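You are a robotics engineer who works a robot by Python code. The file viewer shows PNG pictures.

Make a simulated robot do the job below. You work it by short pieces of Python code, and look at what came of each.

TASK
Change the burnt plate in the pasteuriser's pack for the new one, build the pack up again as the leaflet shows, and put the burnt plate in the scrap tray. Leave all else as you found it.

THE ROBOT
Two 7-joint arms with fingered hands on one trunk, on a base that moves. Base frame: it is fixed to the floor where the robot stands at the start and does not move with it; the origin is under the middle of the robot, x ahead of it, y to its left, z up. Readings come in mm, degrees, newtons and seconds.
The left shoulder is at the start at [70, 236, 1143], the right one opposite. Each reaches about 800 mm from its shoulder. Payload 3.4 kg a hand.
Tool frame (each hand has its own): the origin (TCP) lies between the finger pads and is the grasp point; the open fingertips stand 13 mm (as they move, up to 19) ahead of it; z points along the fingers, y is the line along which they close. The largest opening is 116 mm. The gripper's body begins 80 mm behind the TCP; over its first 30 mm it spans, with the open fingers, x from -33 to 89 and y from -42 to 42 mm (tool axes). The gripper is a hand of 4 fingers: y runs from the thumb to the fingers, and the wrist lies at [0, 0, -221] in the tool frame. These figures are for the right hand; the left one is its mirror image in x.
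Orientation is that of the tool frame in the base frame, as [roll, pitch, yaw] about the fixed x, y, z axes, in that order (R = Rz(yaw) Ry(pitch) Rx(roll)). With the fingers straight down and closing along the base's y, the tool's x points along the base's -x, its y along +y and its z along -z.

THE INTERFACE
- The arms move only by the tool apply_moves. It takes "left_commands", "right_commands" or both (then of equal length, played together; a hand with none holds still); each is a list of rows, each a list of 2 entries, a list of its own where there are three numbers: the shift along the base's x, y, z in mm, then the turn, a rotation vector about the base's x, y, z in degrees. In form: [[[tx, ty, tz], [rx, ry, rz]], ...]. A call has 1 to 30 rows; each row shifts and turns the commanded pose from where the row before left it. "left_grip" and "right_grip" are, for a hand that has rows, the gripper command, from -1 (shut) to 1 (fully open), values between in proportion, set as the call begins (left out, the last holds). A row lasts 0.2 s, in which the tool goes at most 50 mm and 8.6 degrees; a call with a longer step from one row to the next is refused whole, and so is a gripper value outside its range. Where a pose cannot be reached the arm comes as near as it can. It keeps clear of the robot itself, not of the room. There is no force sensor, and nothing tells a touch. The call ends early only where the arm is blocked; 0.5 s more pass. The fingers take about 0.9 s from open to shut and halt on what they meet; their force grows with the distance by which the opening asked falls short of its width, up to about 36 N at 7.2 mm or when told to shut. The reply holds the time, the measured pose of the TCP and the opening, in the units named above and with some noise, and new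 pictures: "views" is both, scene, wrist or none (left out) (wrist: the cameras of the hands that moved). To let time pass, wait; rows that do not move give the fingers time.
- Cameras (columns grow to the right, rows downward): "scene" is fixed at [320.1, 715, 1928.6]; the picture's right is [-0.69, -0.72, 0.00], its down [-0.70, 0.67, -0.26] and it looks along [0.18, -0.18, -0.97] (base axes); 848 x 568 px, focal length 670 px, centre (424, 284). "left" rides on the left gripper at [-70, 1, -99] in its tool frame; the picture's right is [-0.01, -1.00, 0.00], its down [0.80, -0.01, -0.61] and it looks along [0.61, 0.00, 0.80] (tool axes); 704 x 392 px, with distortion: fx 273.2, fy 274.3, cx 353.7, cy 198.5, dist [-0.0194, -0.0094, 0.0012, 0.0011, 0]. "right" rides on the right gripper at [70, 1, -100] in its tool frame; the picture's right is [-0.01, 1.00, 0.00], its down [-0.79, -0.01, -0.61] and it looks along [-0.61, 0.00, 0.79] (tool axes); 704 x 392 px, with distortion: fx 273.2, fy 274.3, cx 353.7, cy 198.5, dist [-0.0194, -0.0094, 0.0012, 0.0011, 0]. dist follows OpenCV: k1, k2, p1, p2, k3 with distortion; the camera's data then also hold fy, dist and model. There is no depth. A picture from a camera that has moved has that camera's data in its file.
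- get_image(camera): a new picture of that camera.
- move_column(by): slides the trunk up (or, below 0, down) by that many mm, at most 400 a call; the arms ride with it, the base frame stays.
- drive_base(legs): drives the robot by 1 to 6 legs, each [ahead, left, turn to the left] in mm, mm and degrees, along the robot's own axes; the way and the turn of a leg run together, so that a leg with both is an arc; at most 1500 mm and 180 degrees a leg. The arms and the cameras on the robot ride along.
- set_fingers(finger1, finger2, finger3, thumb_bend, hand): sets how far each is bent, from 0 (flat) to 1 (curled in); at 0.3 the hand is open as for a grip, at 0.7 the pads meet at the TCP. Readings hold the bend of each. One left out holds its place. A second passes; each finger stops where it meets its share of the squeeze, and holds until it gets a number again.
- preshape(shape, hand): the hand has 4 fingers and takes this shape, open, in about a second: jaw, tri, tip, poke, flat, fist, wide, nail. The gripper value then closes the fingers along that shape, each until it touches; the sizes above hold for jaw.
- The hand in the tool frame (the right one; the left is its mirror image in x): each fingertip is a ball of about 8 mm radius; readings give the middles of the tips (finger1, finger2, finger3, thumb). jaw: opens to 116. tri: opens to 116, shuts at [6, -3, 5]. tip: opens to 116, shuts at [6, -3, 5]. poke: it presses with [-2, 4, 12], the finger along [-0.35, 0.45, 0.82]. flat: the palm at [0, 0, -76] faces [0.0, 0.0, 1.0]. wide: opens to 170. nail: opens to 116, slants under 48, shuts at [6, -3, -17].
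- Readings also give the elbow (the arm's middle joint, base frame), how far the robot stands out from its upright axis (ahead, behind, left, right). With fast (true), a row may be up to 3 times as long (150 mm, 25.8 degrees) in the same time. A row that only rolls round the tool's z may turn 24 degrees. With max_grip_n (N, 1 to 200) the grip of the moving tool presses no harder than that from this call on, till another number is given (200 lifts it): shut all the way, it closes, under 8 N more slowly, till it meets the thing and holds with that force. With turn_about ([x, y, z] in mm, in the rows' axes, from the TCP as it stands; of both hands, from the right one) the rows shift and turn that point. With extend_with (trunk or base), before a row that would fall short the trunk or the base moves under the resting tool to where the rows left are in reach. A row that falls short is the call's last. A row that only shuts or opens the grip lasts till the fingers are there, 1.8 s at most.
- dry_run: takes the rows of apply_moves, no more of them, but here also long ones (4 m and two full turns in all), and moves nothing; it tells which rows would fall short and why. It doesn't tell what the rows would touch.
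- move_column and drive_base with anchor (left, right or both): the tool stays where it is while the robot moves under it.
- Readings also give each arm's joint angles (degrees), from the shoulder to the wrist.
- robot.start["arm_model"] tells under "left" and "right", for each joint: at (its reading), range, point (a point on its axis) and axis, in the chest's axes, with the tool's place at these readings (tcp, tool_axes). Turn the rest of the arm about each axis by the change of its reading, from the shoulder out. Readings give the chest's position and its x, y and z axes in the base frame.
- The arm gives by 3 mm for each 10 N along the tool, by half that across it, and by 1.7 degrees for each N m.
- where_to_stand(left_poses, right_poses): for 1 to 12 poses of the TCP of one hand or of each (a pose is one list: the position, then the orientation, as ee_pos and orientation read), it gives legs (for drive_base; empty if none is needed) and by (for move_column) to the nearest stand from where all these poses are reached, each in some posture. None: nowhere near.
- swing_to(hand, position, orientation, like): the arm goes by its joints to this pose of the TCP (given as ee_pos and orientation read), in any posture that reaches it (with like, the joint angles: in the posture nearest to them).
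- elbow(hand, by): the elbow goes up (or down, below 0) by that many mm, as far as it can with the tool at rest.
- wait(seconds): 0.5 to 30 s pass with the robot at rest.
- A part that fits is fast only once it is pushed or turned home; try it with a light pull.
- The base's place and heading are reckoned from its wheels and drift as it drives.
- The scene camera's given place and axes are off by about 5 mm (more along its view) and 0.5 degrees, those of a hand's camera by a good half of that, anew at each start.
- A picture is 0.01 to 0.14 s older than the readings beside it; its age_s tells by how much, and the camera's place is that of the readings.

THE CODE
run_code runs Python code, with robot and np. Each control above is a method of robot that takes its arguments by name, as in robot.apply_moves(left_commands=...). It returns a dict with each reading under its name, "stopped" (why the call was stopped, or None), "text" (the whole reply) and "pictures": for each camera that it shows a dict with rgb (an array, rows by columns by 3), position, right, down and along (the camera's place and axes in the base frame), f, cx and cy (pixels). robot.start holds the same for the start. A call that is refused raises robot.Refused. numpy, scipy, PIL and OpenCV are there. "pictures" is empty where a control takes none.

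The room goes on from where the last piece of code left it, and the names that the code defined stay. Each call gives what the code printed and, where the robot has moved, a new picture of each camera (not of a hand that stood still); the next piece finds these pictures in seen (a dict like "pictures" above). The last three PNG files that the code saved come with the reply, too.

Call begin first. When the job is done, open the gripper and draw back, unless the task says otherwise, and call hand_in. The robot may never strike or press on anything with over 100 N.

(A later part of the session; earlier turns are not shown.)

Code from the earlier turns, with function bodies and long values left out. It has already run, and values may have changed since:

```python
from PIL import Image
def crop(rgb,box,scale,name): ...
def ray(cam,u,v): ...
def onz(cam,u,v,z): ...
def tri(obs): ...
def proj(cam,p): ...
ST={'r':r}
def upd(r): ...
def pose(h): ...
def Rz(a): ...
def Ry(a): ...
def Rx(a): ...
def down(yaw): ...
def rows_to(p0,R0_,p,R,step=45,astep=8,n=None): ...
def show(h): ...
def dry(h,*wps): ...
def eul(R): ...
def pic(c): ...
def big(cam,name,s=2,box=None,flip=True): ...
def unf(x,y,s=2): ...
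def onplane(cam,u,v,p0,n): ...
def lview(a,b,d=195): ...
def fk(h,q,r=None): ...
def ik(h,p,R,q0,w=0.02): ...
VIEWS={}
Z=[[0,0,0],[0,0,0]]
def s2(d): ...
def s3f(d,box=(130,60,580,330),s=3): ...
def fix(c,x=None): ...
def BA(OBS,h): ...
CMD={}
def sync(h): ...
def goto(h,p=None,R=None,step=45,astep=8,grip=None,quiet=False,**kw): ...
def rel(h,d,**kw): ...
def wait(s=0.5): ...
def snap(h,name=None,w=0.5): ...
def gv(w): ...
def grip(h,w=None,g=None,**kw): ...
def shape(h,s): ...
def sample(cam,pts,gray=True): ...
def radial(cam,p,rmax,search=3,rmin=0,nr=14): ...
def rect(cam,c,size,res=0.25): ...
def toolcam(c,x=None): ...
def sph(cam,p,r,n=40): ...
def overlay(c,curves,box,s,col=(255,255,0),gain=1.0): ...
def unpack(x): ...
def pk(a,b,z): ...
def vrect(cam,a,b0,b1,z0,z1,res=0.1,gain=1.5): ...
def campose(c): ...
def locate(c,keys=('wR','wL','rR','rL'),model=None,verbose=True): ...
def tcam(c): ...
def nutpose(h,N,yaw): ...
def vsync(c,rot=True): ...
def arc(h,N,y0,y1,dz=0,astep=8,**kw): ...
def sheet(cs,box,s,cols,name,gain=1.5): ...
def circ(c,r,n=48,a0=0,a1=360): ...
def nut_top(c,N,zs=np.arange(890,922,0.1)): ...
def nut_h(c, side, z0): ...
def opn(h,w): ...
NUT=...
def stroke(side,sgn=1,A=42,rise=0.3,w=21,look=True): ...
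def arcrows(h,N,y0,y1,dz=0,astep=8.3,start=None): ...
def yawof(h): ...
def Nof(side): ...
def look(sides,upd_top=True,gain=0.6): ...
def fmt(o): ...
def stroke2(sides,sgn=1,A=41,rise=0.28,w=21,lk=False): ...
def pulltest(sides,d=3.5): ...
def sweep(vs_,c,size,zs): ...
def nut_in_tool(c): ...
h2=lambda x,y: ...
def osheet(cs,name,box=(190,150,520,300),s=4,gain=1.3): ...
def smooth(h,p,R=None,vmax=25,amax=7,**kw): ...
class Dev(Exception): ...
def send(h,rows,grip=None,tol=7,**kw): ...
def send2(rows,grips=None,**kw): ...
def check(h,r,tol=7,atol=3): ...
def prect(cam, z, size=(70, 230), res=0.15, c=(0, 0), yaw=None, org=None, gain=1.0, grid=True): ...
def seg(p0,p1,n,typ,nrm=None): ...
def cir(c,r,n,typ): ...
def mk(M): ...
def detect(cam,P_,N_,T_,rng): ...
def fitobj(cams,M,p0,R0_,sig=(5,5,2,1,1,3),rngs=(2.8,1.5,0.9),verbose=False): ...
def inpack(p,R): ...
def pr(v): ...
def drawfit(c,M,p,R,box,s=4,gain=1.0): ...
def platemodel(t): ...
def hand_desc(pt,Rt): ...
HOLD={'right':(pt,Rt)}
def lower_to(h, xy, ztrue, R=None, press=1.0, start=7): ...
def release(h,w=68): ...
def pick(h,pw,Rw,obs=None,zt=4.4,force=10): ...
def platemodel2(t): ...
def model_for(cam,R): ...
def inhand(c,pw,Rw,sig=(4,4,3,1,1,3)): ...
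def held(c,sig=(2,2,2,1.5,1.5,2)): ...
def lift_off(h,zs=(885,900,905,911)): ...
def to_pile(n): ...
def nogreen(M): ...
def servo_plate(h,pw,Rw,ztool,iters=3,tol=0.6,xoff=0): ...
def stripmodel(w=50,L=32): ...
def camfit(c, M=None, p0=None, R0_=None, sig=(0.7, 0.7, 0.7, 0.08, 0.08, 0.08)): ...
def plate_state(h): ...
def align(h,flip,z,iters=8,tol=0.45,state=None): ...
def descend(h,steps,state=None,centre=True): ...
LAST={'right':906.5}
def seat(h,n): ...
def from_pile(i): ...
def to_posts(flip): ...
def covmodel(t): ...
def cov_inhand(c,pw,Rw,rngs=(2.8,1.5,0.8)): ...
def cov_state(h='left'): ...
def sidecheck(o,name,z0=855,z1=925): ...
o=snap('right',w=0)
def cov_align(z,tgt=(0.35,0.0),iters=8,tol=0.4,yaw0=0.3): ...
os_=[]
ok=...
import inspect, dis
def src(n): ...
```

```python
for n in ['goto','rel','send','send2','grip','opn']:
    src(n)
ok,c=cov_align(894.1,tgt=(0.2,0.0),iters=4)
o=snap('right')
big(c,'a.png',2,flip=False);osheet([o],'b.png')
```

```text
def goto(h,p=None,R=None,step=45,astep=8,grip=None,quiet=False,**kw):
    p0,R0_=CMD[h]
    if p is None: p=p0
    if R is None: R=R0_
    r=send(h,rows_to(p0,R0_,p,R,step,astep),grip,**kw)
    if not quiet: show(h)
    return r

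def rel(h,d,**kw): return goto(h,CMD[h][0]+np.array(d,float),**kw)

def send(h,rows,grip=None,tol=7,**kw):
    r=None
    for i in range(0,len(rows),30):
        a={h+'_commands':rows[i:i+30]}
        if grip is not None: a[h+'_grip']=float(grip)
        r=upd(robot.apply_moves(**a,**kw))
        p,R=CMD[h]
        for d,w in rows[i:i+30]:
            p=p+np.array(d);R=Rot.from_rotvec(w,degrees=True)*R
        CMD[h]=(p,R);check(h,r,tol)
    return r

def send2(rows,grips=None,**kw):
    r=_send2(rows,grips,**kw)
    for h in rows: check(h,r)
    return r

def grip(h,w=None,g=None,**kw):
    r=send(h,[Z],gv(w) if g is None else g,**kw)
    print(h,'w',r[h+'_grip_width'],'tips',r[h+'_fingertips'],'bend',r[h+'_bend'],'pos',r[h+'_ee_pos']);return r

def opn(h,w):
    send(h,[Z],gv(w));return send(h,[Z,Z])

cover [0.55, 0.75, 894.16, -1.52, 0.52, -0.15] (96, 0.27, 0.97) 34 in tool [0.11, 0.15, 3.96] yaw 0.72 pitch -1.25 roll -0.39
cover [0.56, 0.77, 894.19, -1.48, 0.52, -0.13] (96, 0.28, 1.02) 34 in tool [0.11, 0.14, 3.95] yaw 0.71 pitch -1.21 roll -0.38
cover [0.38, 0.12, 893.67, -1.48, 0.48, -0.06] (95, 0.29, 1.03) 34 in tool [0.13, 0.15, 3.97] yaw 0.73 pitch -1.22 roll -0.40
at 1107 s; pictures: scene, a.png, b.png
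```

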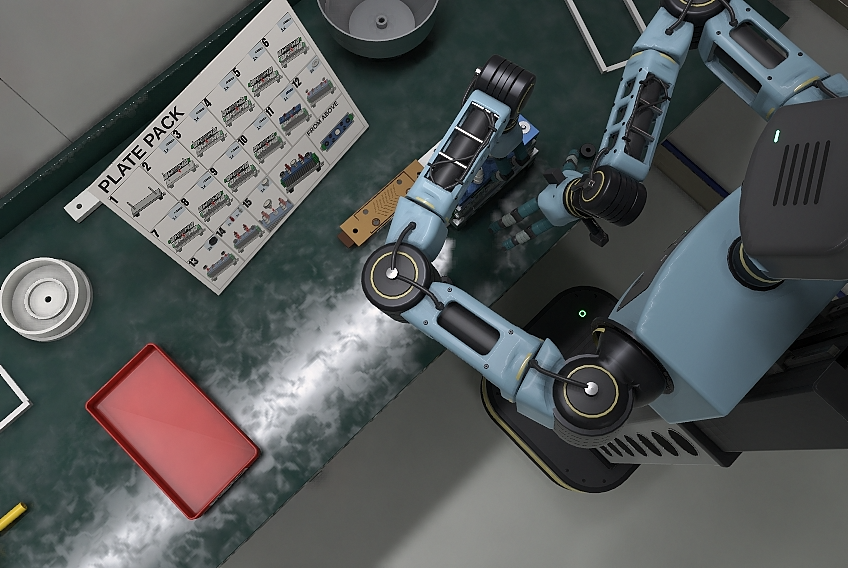

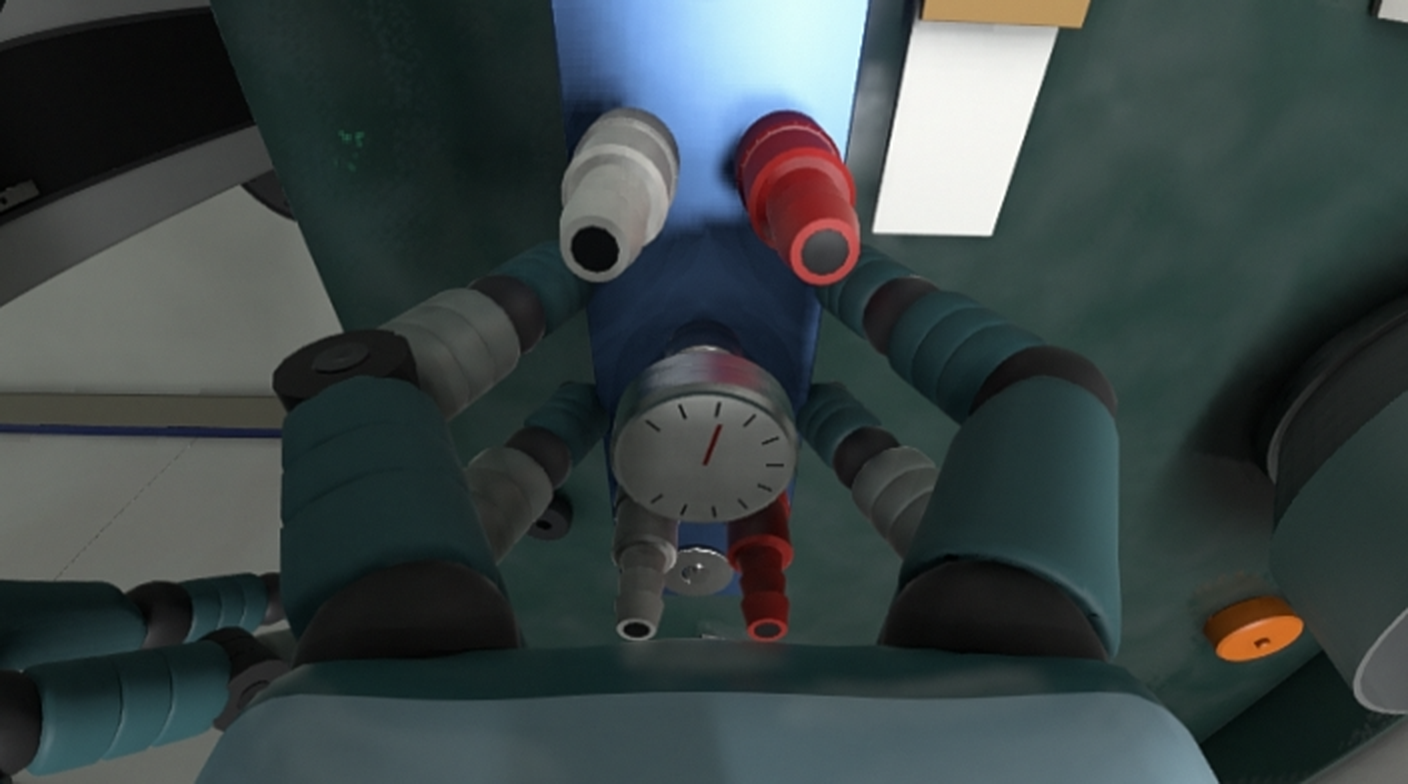

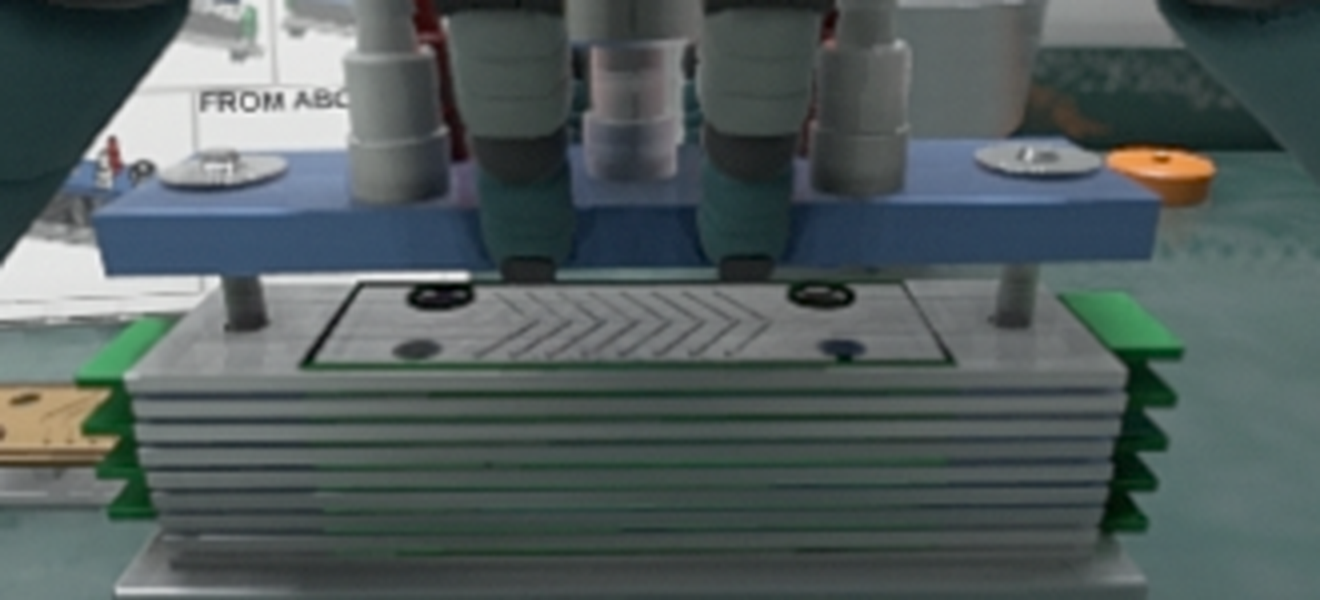

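```python
ok,cs=descend('left',[3,3,3],state=cov_state)
o=snap('right');osheet([o],'b.png')
```

```text
plate [0.19, -0.04, 889.88, -1.43, 0.39, -0.01] moved 3.8 of 3 | in tool [0.13, 0.04, 4.01] yaw 0.69 pitch -1.17 roll -0.36 (97, 0.28, 1.04) 34
plate [0.11, -0.66, 887.82, -1.32, 0.45, 0.03] moved 2.1 of 3 | in tool [0.13, 0.05, 4.02] yaw 0.70 pitch -1.13 roll -0.38 (100, 0.28, 1.02) 34
plate [0.36, -0.06, 884.16, -1.39, 0.51, -0.13] moved 3.7 of 3 | in tool [0.15, 0.07, 4.05] yaw 0.75 pitch -1.17 roll -0.40 (100, 0.27, 1.0699999999999998) 34
at 1112 s; pictures: scene, left, b.png
```

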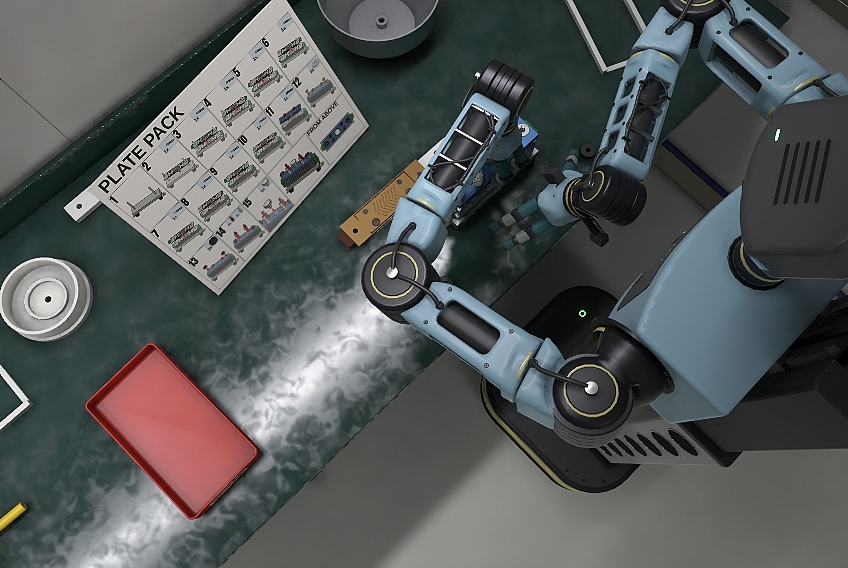

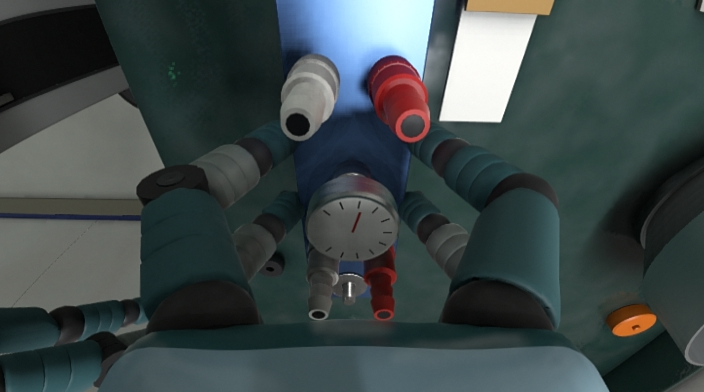

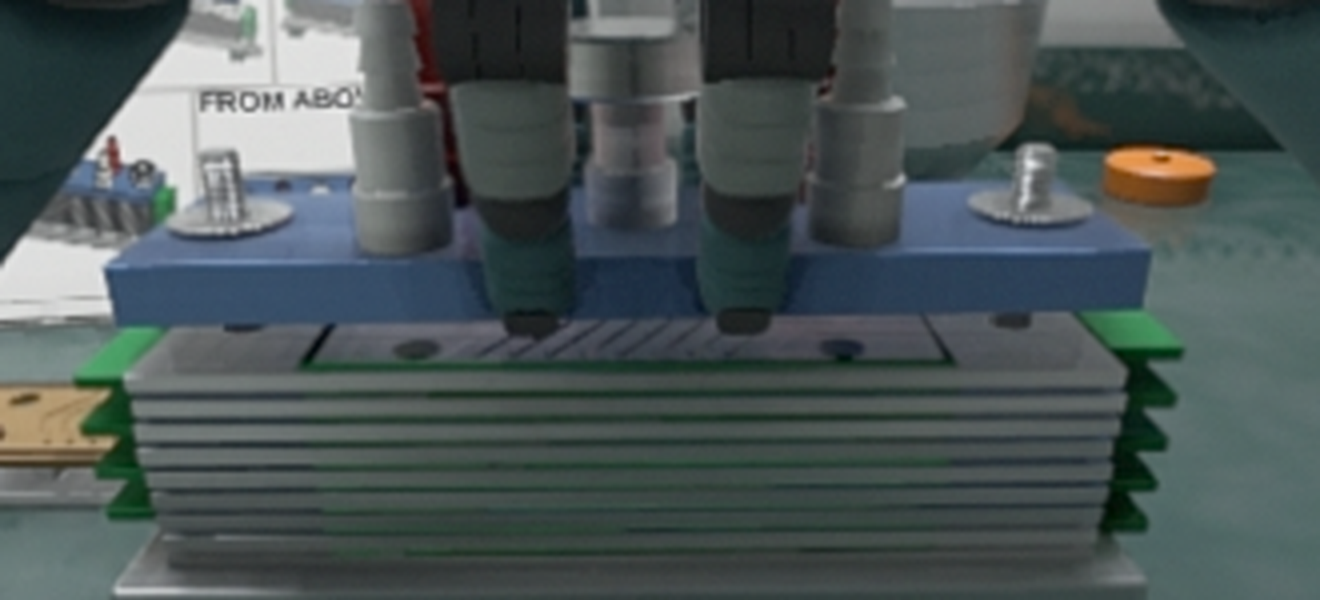

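```python
ok,cs=descend('left',[3,3,2],state=cov_state)
o=snap('right');osheet([o],'b.png')
```

```text
plate [0.53, -1.08, 880.86, -1.21, 0.48, 0.02] moved 3.3 of 3 | in tool [0.08, 0.1, 4.03] yaw 0.72 pitch -1.02 roll -0.41 (100, 0.28, 1.06) 34
plate [0.09, -0.62, 877.87, -1.38, 0.5, -0.04] moved 3.0 of 3 | in tool [0.14, 0.05, 4.11] yaw 0.72 pitch -1.10 roll -0.41 (100, 0.27, 1.04) 34
plate [0.04, -0.92, 875.47, -1.15, 0.44, 0.25] moved 2.4 of 2 | in tool [-0.02, 0.02, 4.11] yaw 0.42 pitch -0.95 roll -0.35 (103, 0.3, 1.05) 34
at 1116 s; pictures: scene, left, b.png
```

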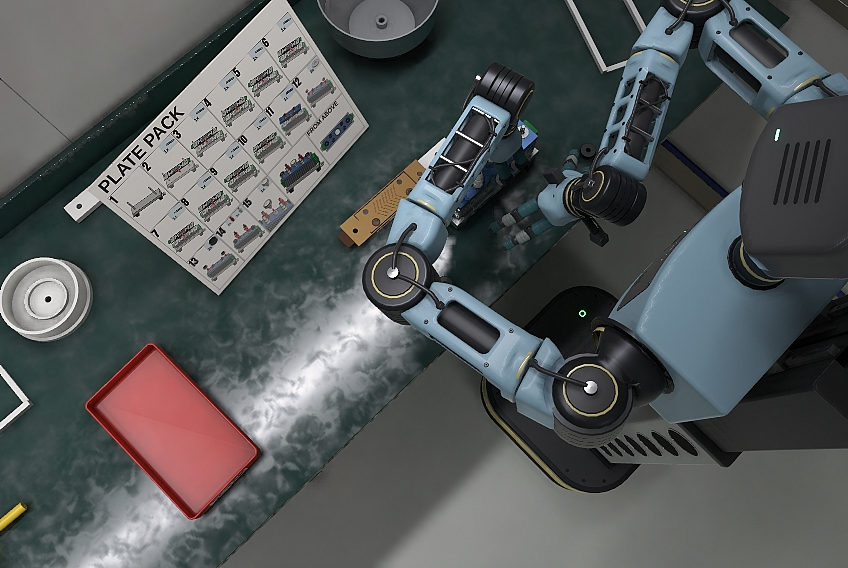

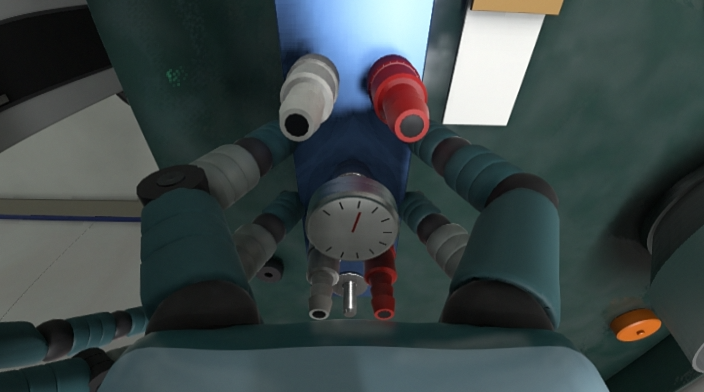

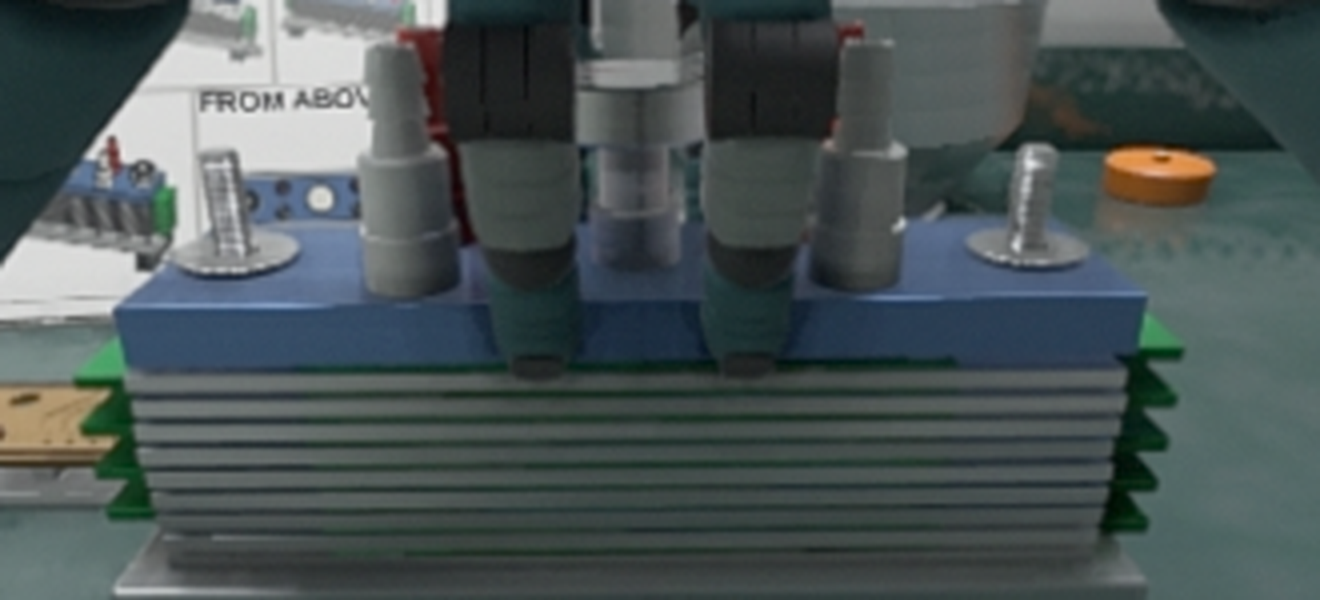

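```python
rel('left',[0.1,0.5,0],step=1,quiet=True)
ok,cs=descend('left',[1.0,1.0],state=cov_state)
o=snap('right');osheet([o],'b.png');print(CMD['left'][0],ST['r']['left_ee_pos'])
```

```text
plate [0.47, -0.17, 875.72, -1.13, 0.3, -0.09] moved -0.2 of 1.0 | in tool [-0.04, 0.11, 4.04] yaw 0.60 pitch -0.89 roll -0.19 (102, 0.29, 1.02) 34
plate [0.38, -0.58, 874.69, -0.76, 0.09, -0.03] moved 1.0 of 1.0 | in tool [0.07, 0.07, 4.01] yaw 0.59 pitch -0.64 roll -0.11 (104, 0.25, 1.04) 34
[598.7 301.8 876.6] [598.0, 300.8, 878.3]
at 1119 s; pictures: scene, b.png
```

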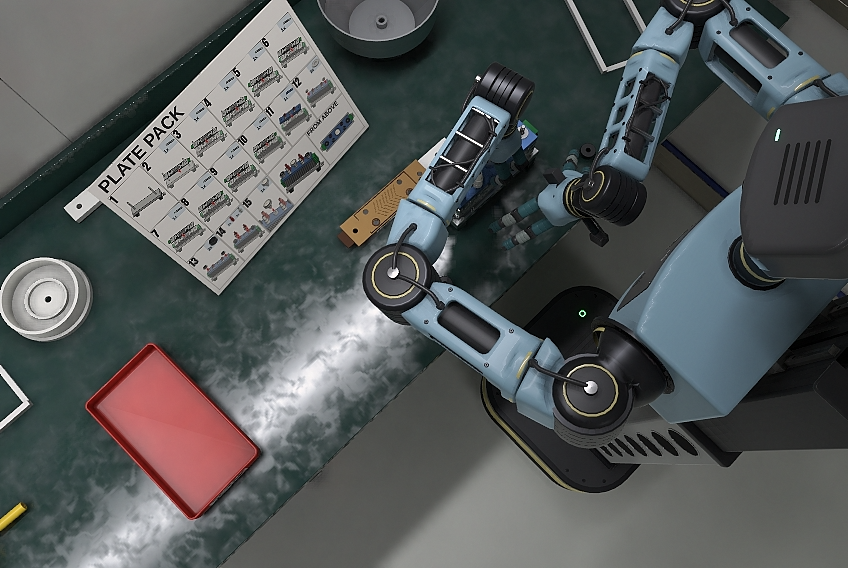

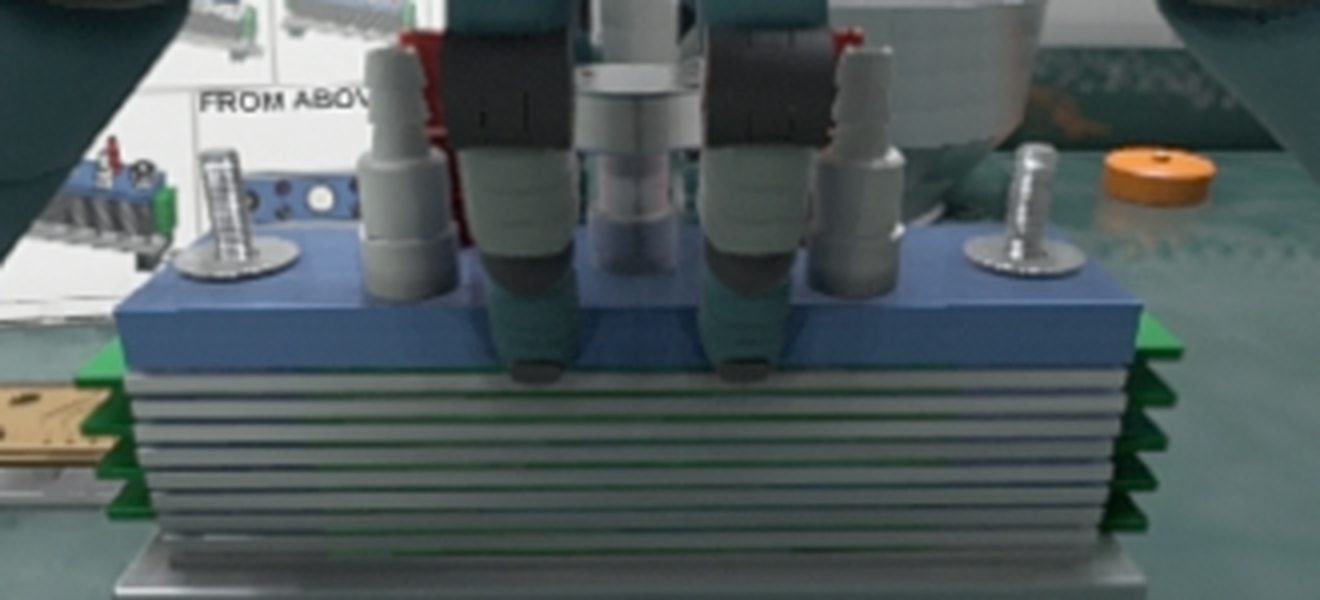

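```python
rel('left',[0,0,0.6],step=1,quiet=True)
grip('left',50);grip('left',58);opn('left',74)
c=snap('left');o=snap('right')
print(campose(c)[0],ST['r']['left_fingertips'])
rel('left',[0,0,20],step=5,quiet=True)
c2=snap('left')
smooth('left',[599,302,965],vmax=20)
c3=snap('left','cover_back');o2=snap('right','cover_back_obs')
osheet([o,o2],'b.png');big(c3,'a.png',2,flip=False)
```

```text
left w 51.1 tips [[-19.5, 31.9, 4.2], [18.8, 33.9, 4.1], [18.6, -33.1, 4.5], [-19.2, -33.3, 4.8]] bend [0.53, 0.53, 0.53, 0.52] pos [598.1, 301.1, 878.0]
left w 57.4 tips [[-18.7, 35.8, 3.8], [18.4, 36.1, 3.6], [19.4, -37.1, 3.6], [-19.2, -38.0, 4.6]] bend [0.51, 0.5, 0.5, 0.5] pos [599.2, 302.7, 878.5]
[600.2 301.7 878.8] [[-18.6, 44.6, 3.6], [18.9, 45.3, 4.1], [18.1, -43.8, 3.9], [-18.4, -45.2, 4.7]]
at 1127 s; pictures: scene, left, b.png, a.png
```

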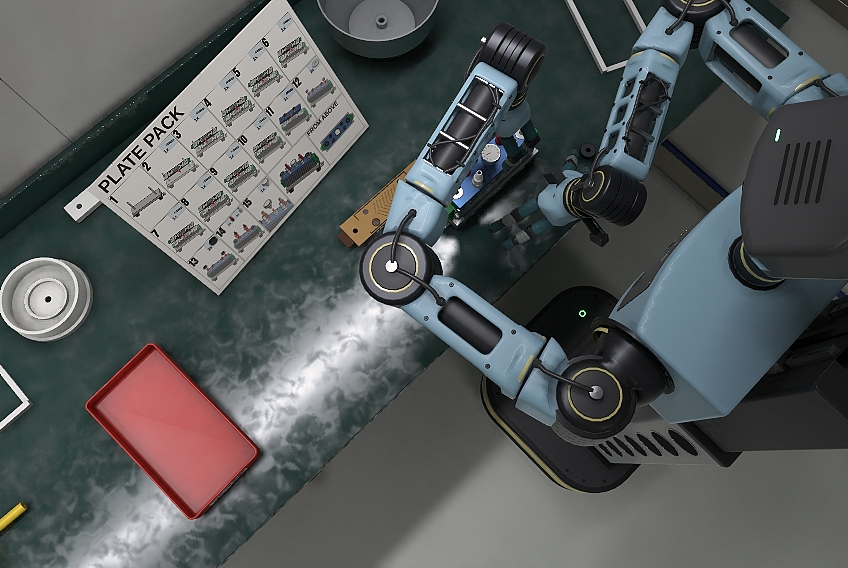

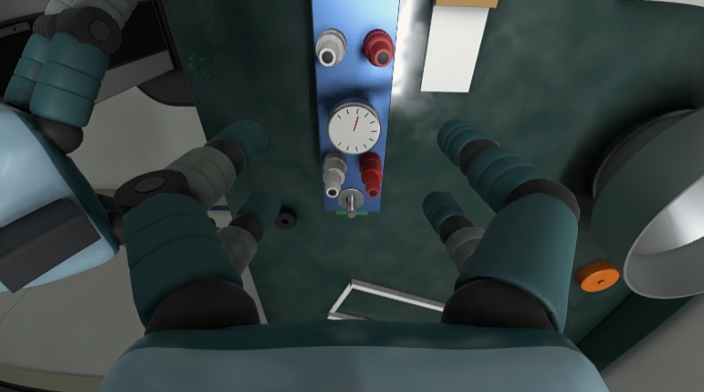

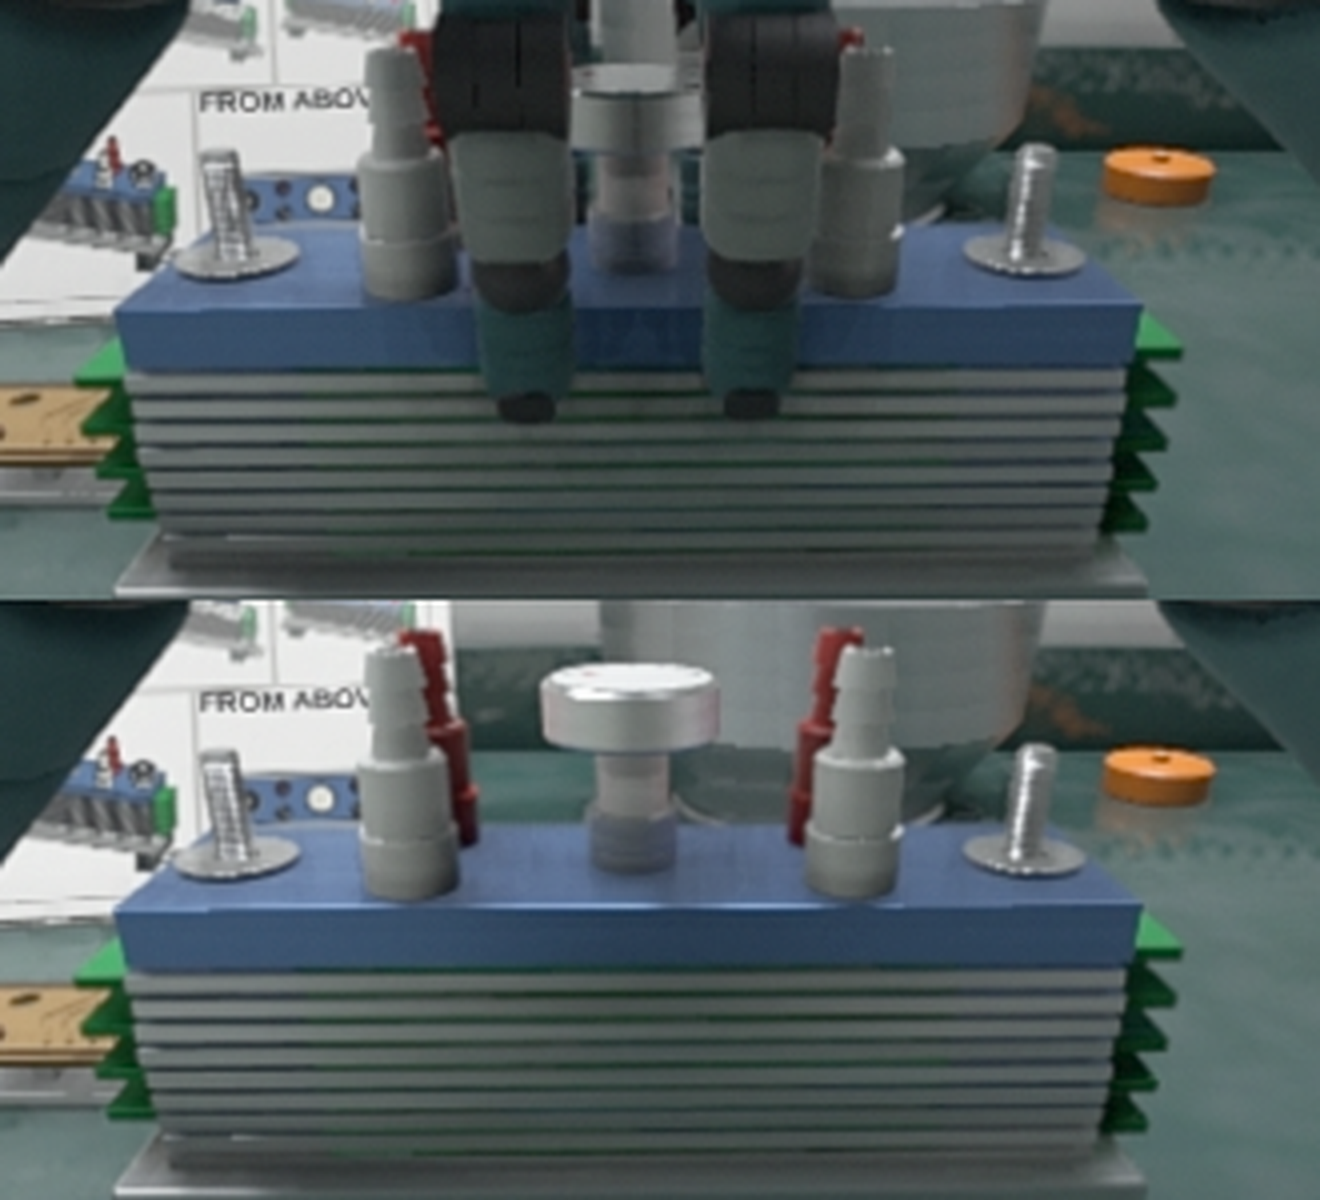

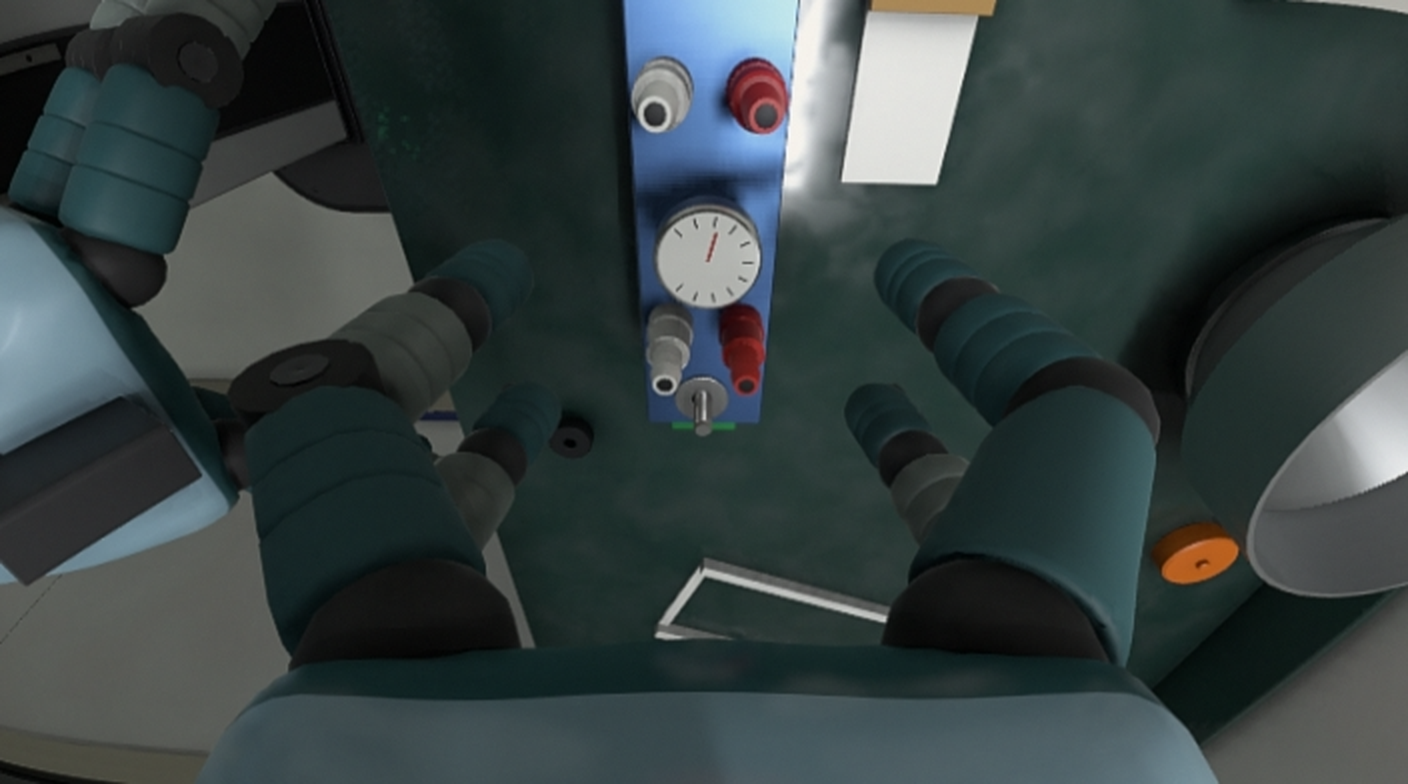

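```python
print(list(VIEWS))
sidecheck(o2,'s.png',860,905)
print(locate(c3,('wR','wL','rR','rL')))
p,R=nutpose('left',[508,492,850],90);print(p)
print(dry('left',([599,511,965],down(90)),([508,511,900],down(90)),(p,R)))
```

```text
['f1', 'f2', 'r1', 'r2', 'r3', 'r4', 'sh_jaw50', 'sh_tri30', 'sh_tip30', 'sh_tip50', 'sh_nail30', 'sh_nail50', 'a1', 'a2', 'a3', 'a4', 'a5', 'a6', 'b1', 'b2', 'b3', 'b4', 'b5', 'a1t', 'a2t', 'a3t', 'a4t', 'a5t', 'a6t', 'ft_right116', 'ft_right50', 'ft_right4', 'ft_left116', 'ft_left50', 'ft_left4', 'n0', 'n1', 'n2', 'n3', 'nutR0', 'nutR1', 'np1', 'np2', 'np3', 'nutL0', 'nutL1', 'cov_pre', 'ob1', 'cov_grip', 'cov_grip_o', 'cov_up', 'cov_up_o', 'cov_rel', 'cov_t1', 'p9a', 'p9b', 'p9c', 'close1', 'close2', 'p9o', 'p8a', 'p8b', 'p8c', 'p8d', 'p7a', 'p6a', 'p5o', 'np4', 'stack9', 'wL1', 'wR1', 'wL2', 'cover_back', 'cover_back_obs']
loc ['wR', 'wL', 'rR', 'rL'] corr [-0.   0.2 -1.1] tcp [598.3 302.1 966.2] cmd [599. 302. 965.] read [597.3 303.4 966.6] rot err [-0.16, 0.01, 0.06] res 1.1
(array([598.3, 302.1, 966.2]), Rotation.from_matrix(array([[ 0., -1., -0.],
                            [-1., -0., -0.],
                            [ 0.,  0., -1.]])))
[508. 511. 855.]
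every row is in reach
left fingertips at the last pose, as now bent (base frame): [[464.0, 529.0, 851.0], [464.0, 491.0, 851.0], [553.0, 491.0, 851.0], [554.0, 529.0, 850.0]]
{'stopped': None, 'text': 'every row is in reach\nleft fingertips at the last pose, as now bent (base frame): [[464.0, 529.0, 851.0], [464.0, 491.0, 851.0], [553.0, 491.0, 851.0], [554.0, 529.0, 850.0]]', 'every row is in reach': '', 'left fingertips at the last pose, as now bent (base frame)': [[464.0, 529.0, 851.0], [464.0, 491.0, 851.0], [553.0, 491.0, 851.0], [554.0, 529.0, 850.0]], 'pictures': {}}
at 1127 s; pictures: scene, s.png
```

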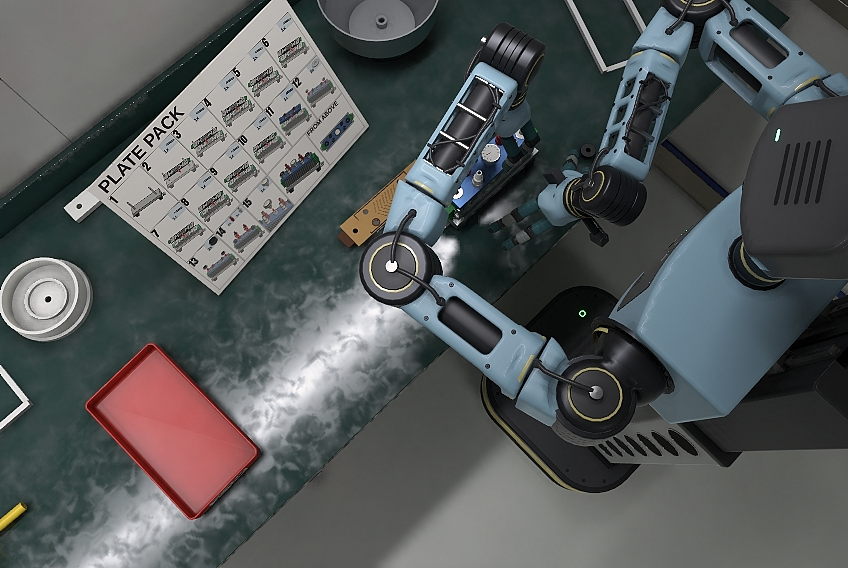

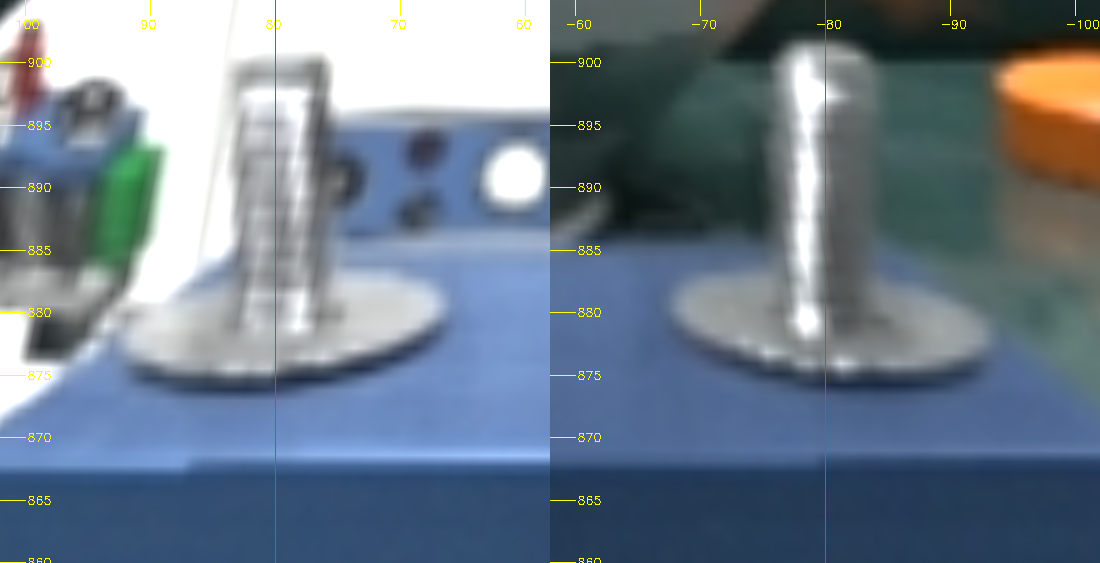

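```python
for k in ['ob1','cov_grip_o','cover_back_obs']:
    print(k,VIEWS[k]['h'],campose(VIEWS[k])[0],VIEWS[k]['r']['time'])
ims=[]
for k in ['cov_grip_o','cover_back_obs']:
    sidecheck(VIEWS[k],'t.png',862,905);ims.append(np.array(Image.open('t.png')))
Image.fromarray(np.vstack(ims)).save('s.png')
```

```text
ob1 right [493.4 304.2 882.6] 583.5
cov_grip_o right [493.5 304.2 882.6] 587.9
cover_back_obs right [494.2 296.3 890.2] 1127.5
at 1127 s; pictures: t.png, s.png
```

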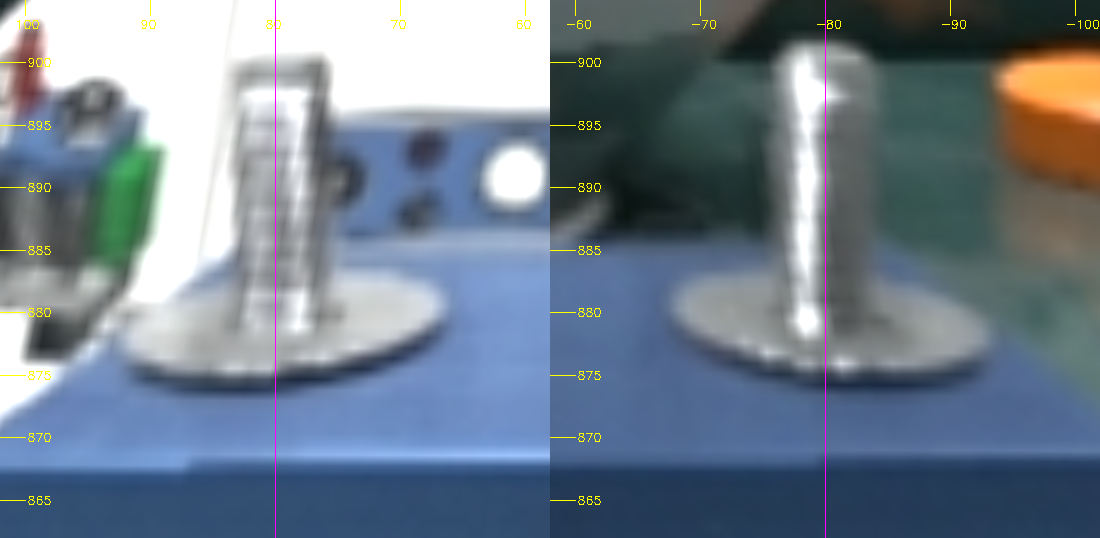

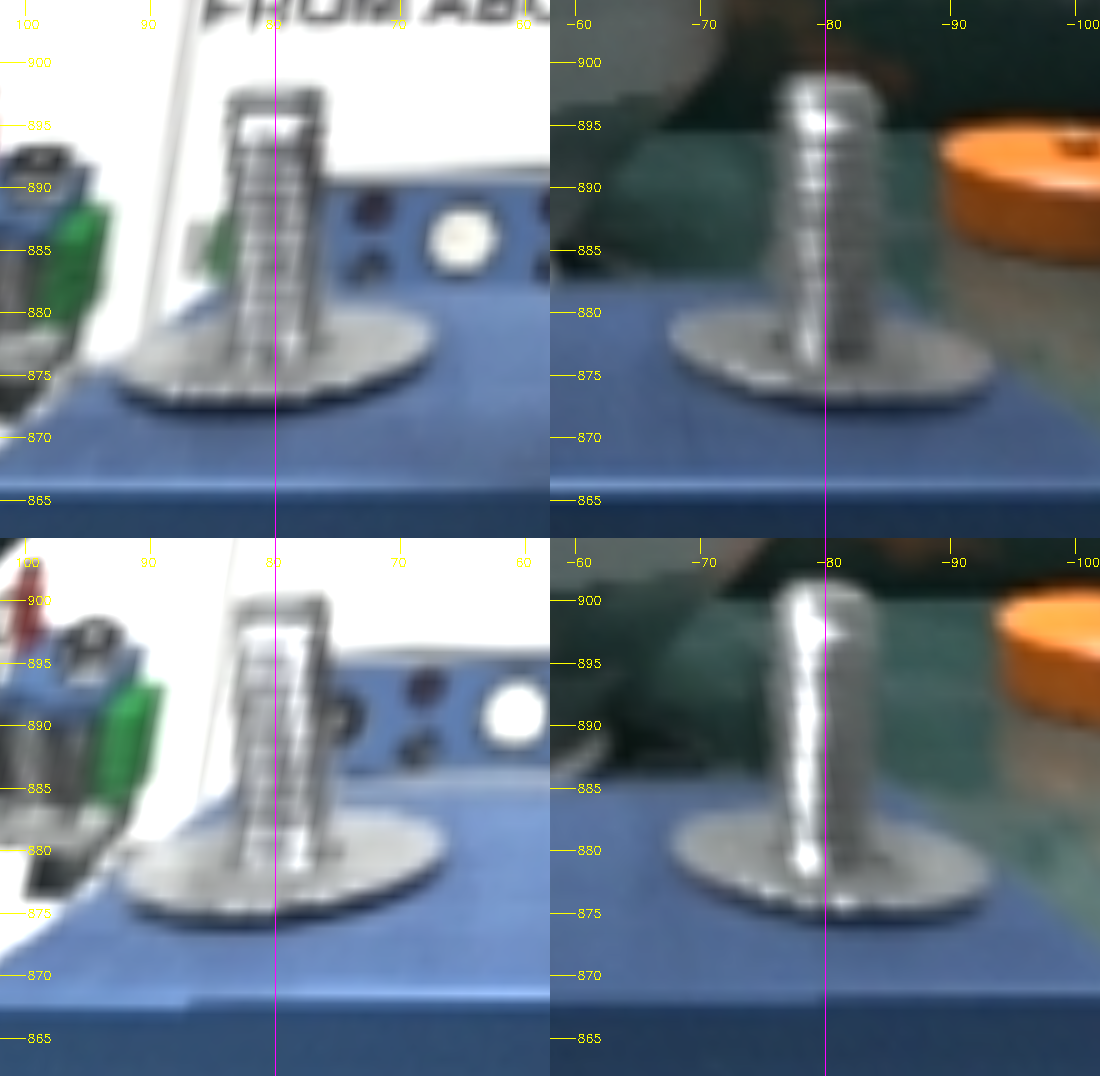

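```python
smooth('left',[599,511,965],down(90),vmax=35)
smooth('left',[508,511,900],vmax=35)
send('left',[Z],gv(46))
smooth('left',[508,511,820],vmax=25)
c=snap('left');
def nut_table(c,guess,z=796.0,s0=5):
    cf=fix(c);best=np.array([guess[0],guess[1],z]);base=circ([0,0,0],1,90)
    for s,n in ((s0,21),(0.6,9)):
        g=np.linspace(-s,s,n);C=np.array([best+[a,b,0] for a in g for b in g])
        a=sample(cf,C[:,None]+base*13.5);b=sample(cf,C[:,None]+base*14.5);d=np.abs(a-b).sum(-1)/(a.sum(-1)+b.sum(-1)+20)
        sc=np.minimum(d,0.3).mean(1);best=C[np.argmax(sc)]
    return best,round(sc.max(),2)
for z in (795,796,797): print(nut_table(c,(508,492),z))
print(campose(c)[0])
sheet([c],(230,60,480,300),4,1,'a.png',gain=1.8)
```

```text
(array([508.4, 490.2, 795. ]), np.float64(0.17))
(array([508.4, 490.9, 796. ]), np.float64(0.17))
(array([508.2, 491.5, 797. ]), np.float64(0.18))
[508.2 509.8 823.2]
at 1136 s; pictures: scene, left, a.png
```

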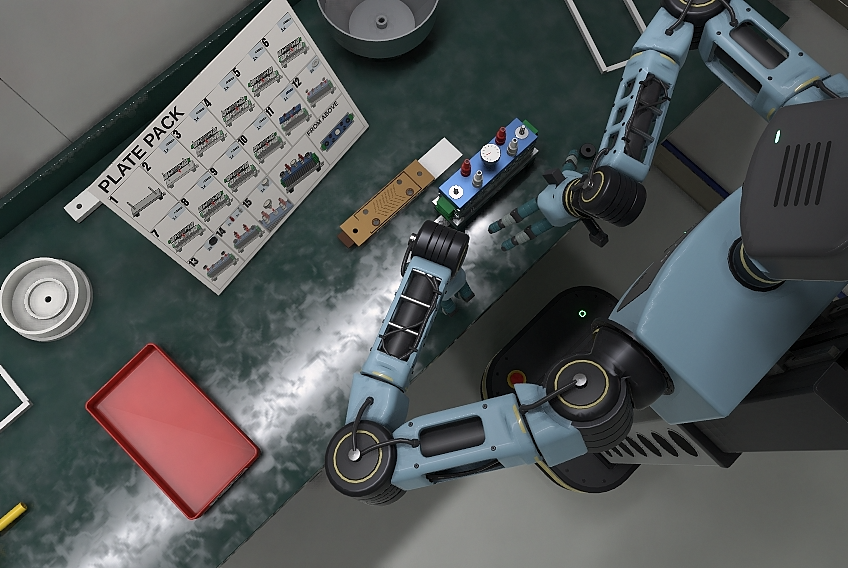

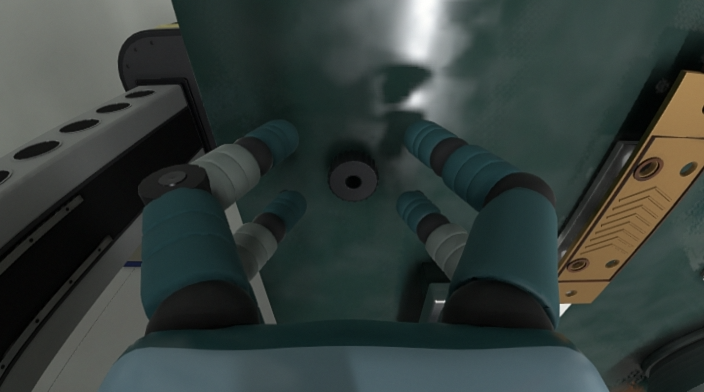

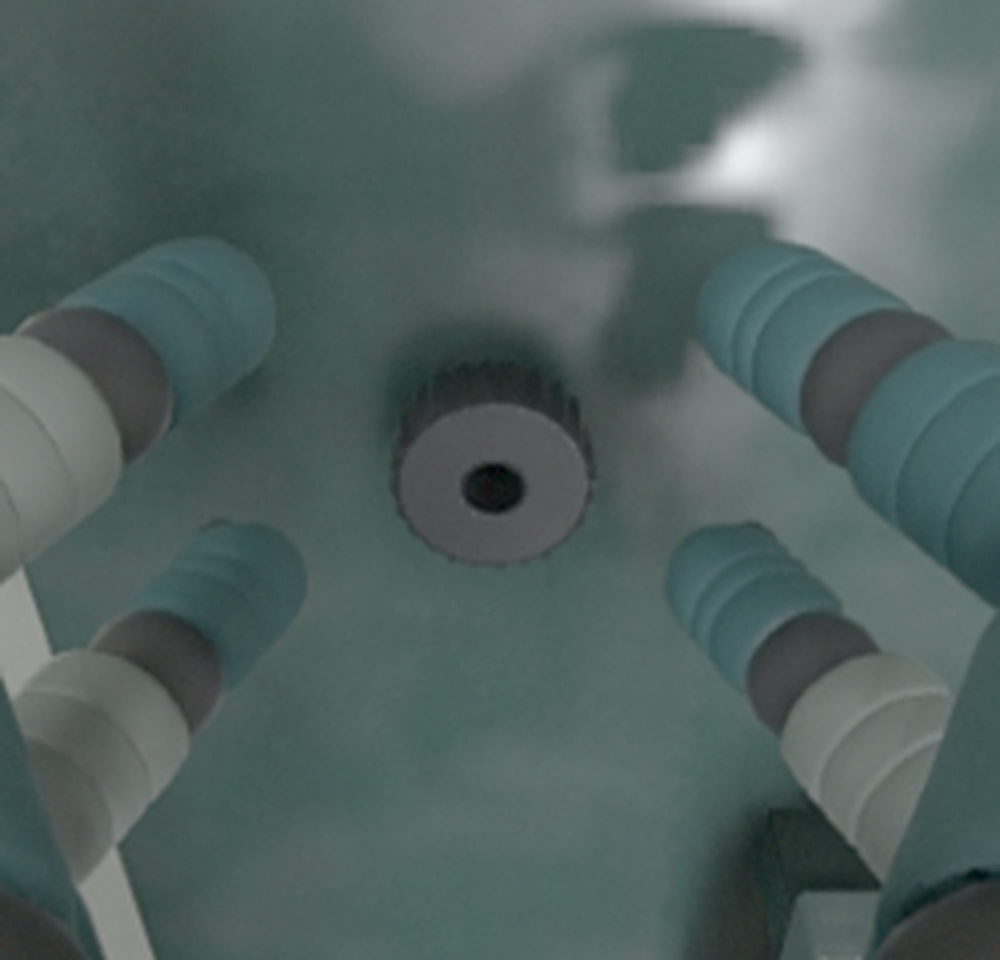

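```python
c=lower_to('left',[508.2,510.3],795.5,press=0.0,start=6)
print(nut_in_tool(c),nut_table(c,(508,491),797,2),ST['r']['left_fingertips'])
for k in ['nutL0','nutL1','nutR0','nutR1']:
    print(k,nut_in_tool(VIEWS[k]),campose(VIEWS[k])[0],VIEWS[k]['r'][VIEWS[k]['h']+'_fingertips'])
sheet([c],(230,100,480,300),4,1,'a.png',gain=1.8)
```

```text
above: true [509.2 510.2 803.2] err [ 1.  -0.1  1.7]
down: true [508.  511.8 795.1] cmd [508.2 510.3 795.5]
(array([19.7,  0. , -0.1]), np.float64(0.18)) (array([507.9, 493.4, 797. ]), np.float64(0.17)) [[-19.4, 31.6, 5.6], [18.9, 30.6, 4.7], [18.6, -31.4, 5.0], [-18.8, -31.1, 5.1]]
nutL0 (array([19. ,  0.7, -1.6]), np.float64(0.18)) [507.7 510.9 794.2] [[-19.4, 29.0, 4.6], [18.5, 29.0, 3.9], [19.7, -28.1, 3.9], [-19.4, -28.9, 5.4]]
nutL1 (array([17.9,  0. ,  0.6]), np.float64(0.03)) [510.  511.9 821.9] [[-19.4, 29.0, 4.6], [18.5, 29.0, 3.9], [19.7, -28.1, 3.9], [-19.4, -28.9, 5.4]]
nutR0 (array([-21.6,  -0.2,   1.6]), np.float64(0.22)) [511.8 101.1 793.7] [[19.3, 28.5, 3.8], [-19.0, 28.9, 5.4], [-19.0, -28.8, 5.5], [19.2, -28.7, 5.5]]
nutR1 (array([-16.8,   0.6,   0.8]), np.float64(0.04)) [509.9 101.4 824.3] [[19.3, 28.5, 3.8], [-19.0, 28.9, 5.4], [-19.0, -28.8, 5.5], [19.2, -28.7, 5.5]]
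at 1139 s; pictures: scene, left, a.png
```

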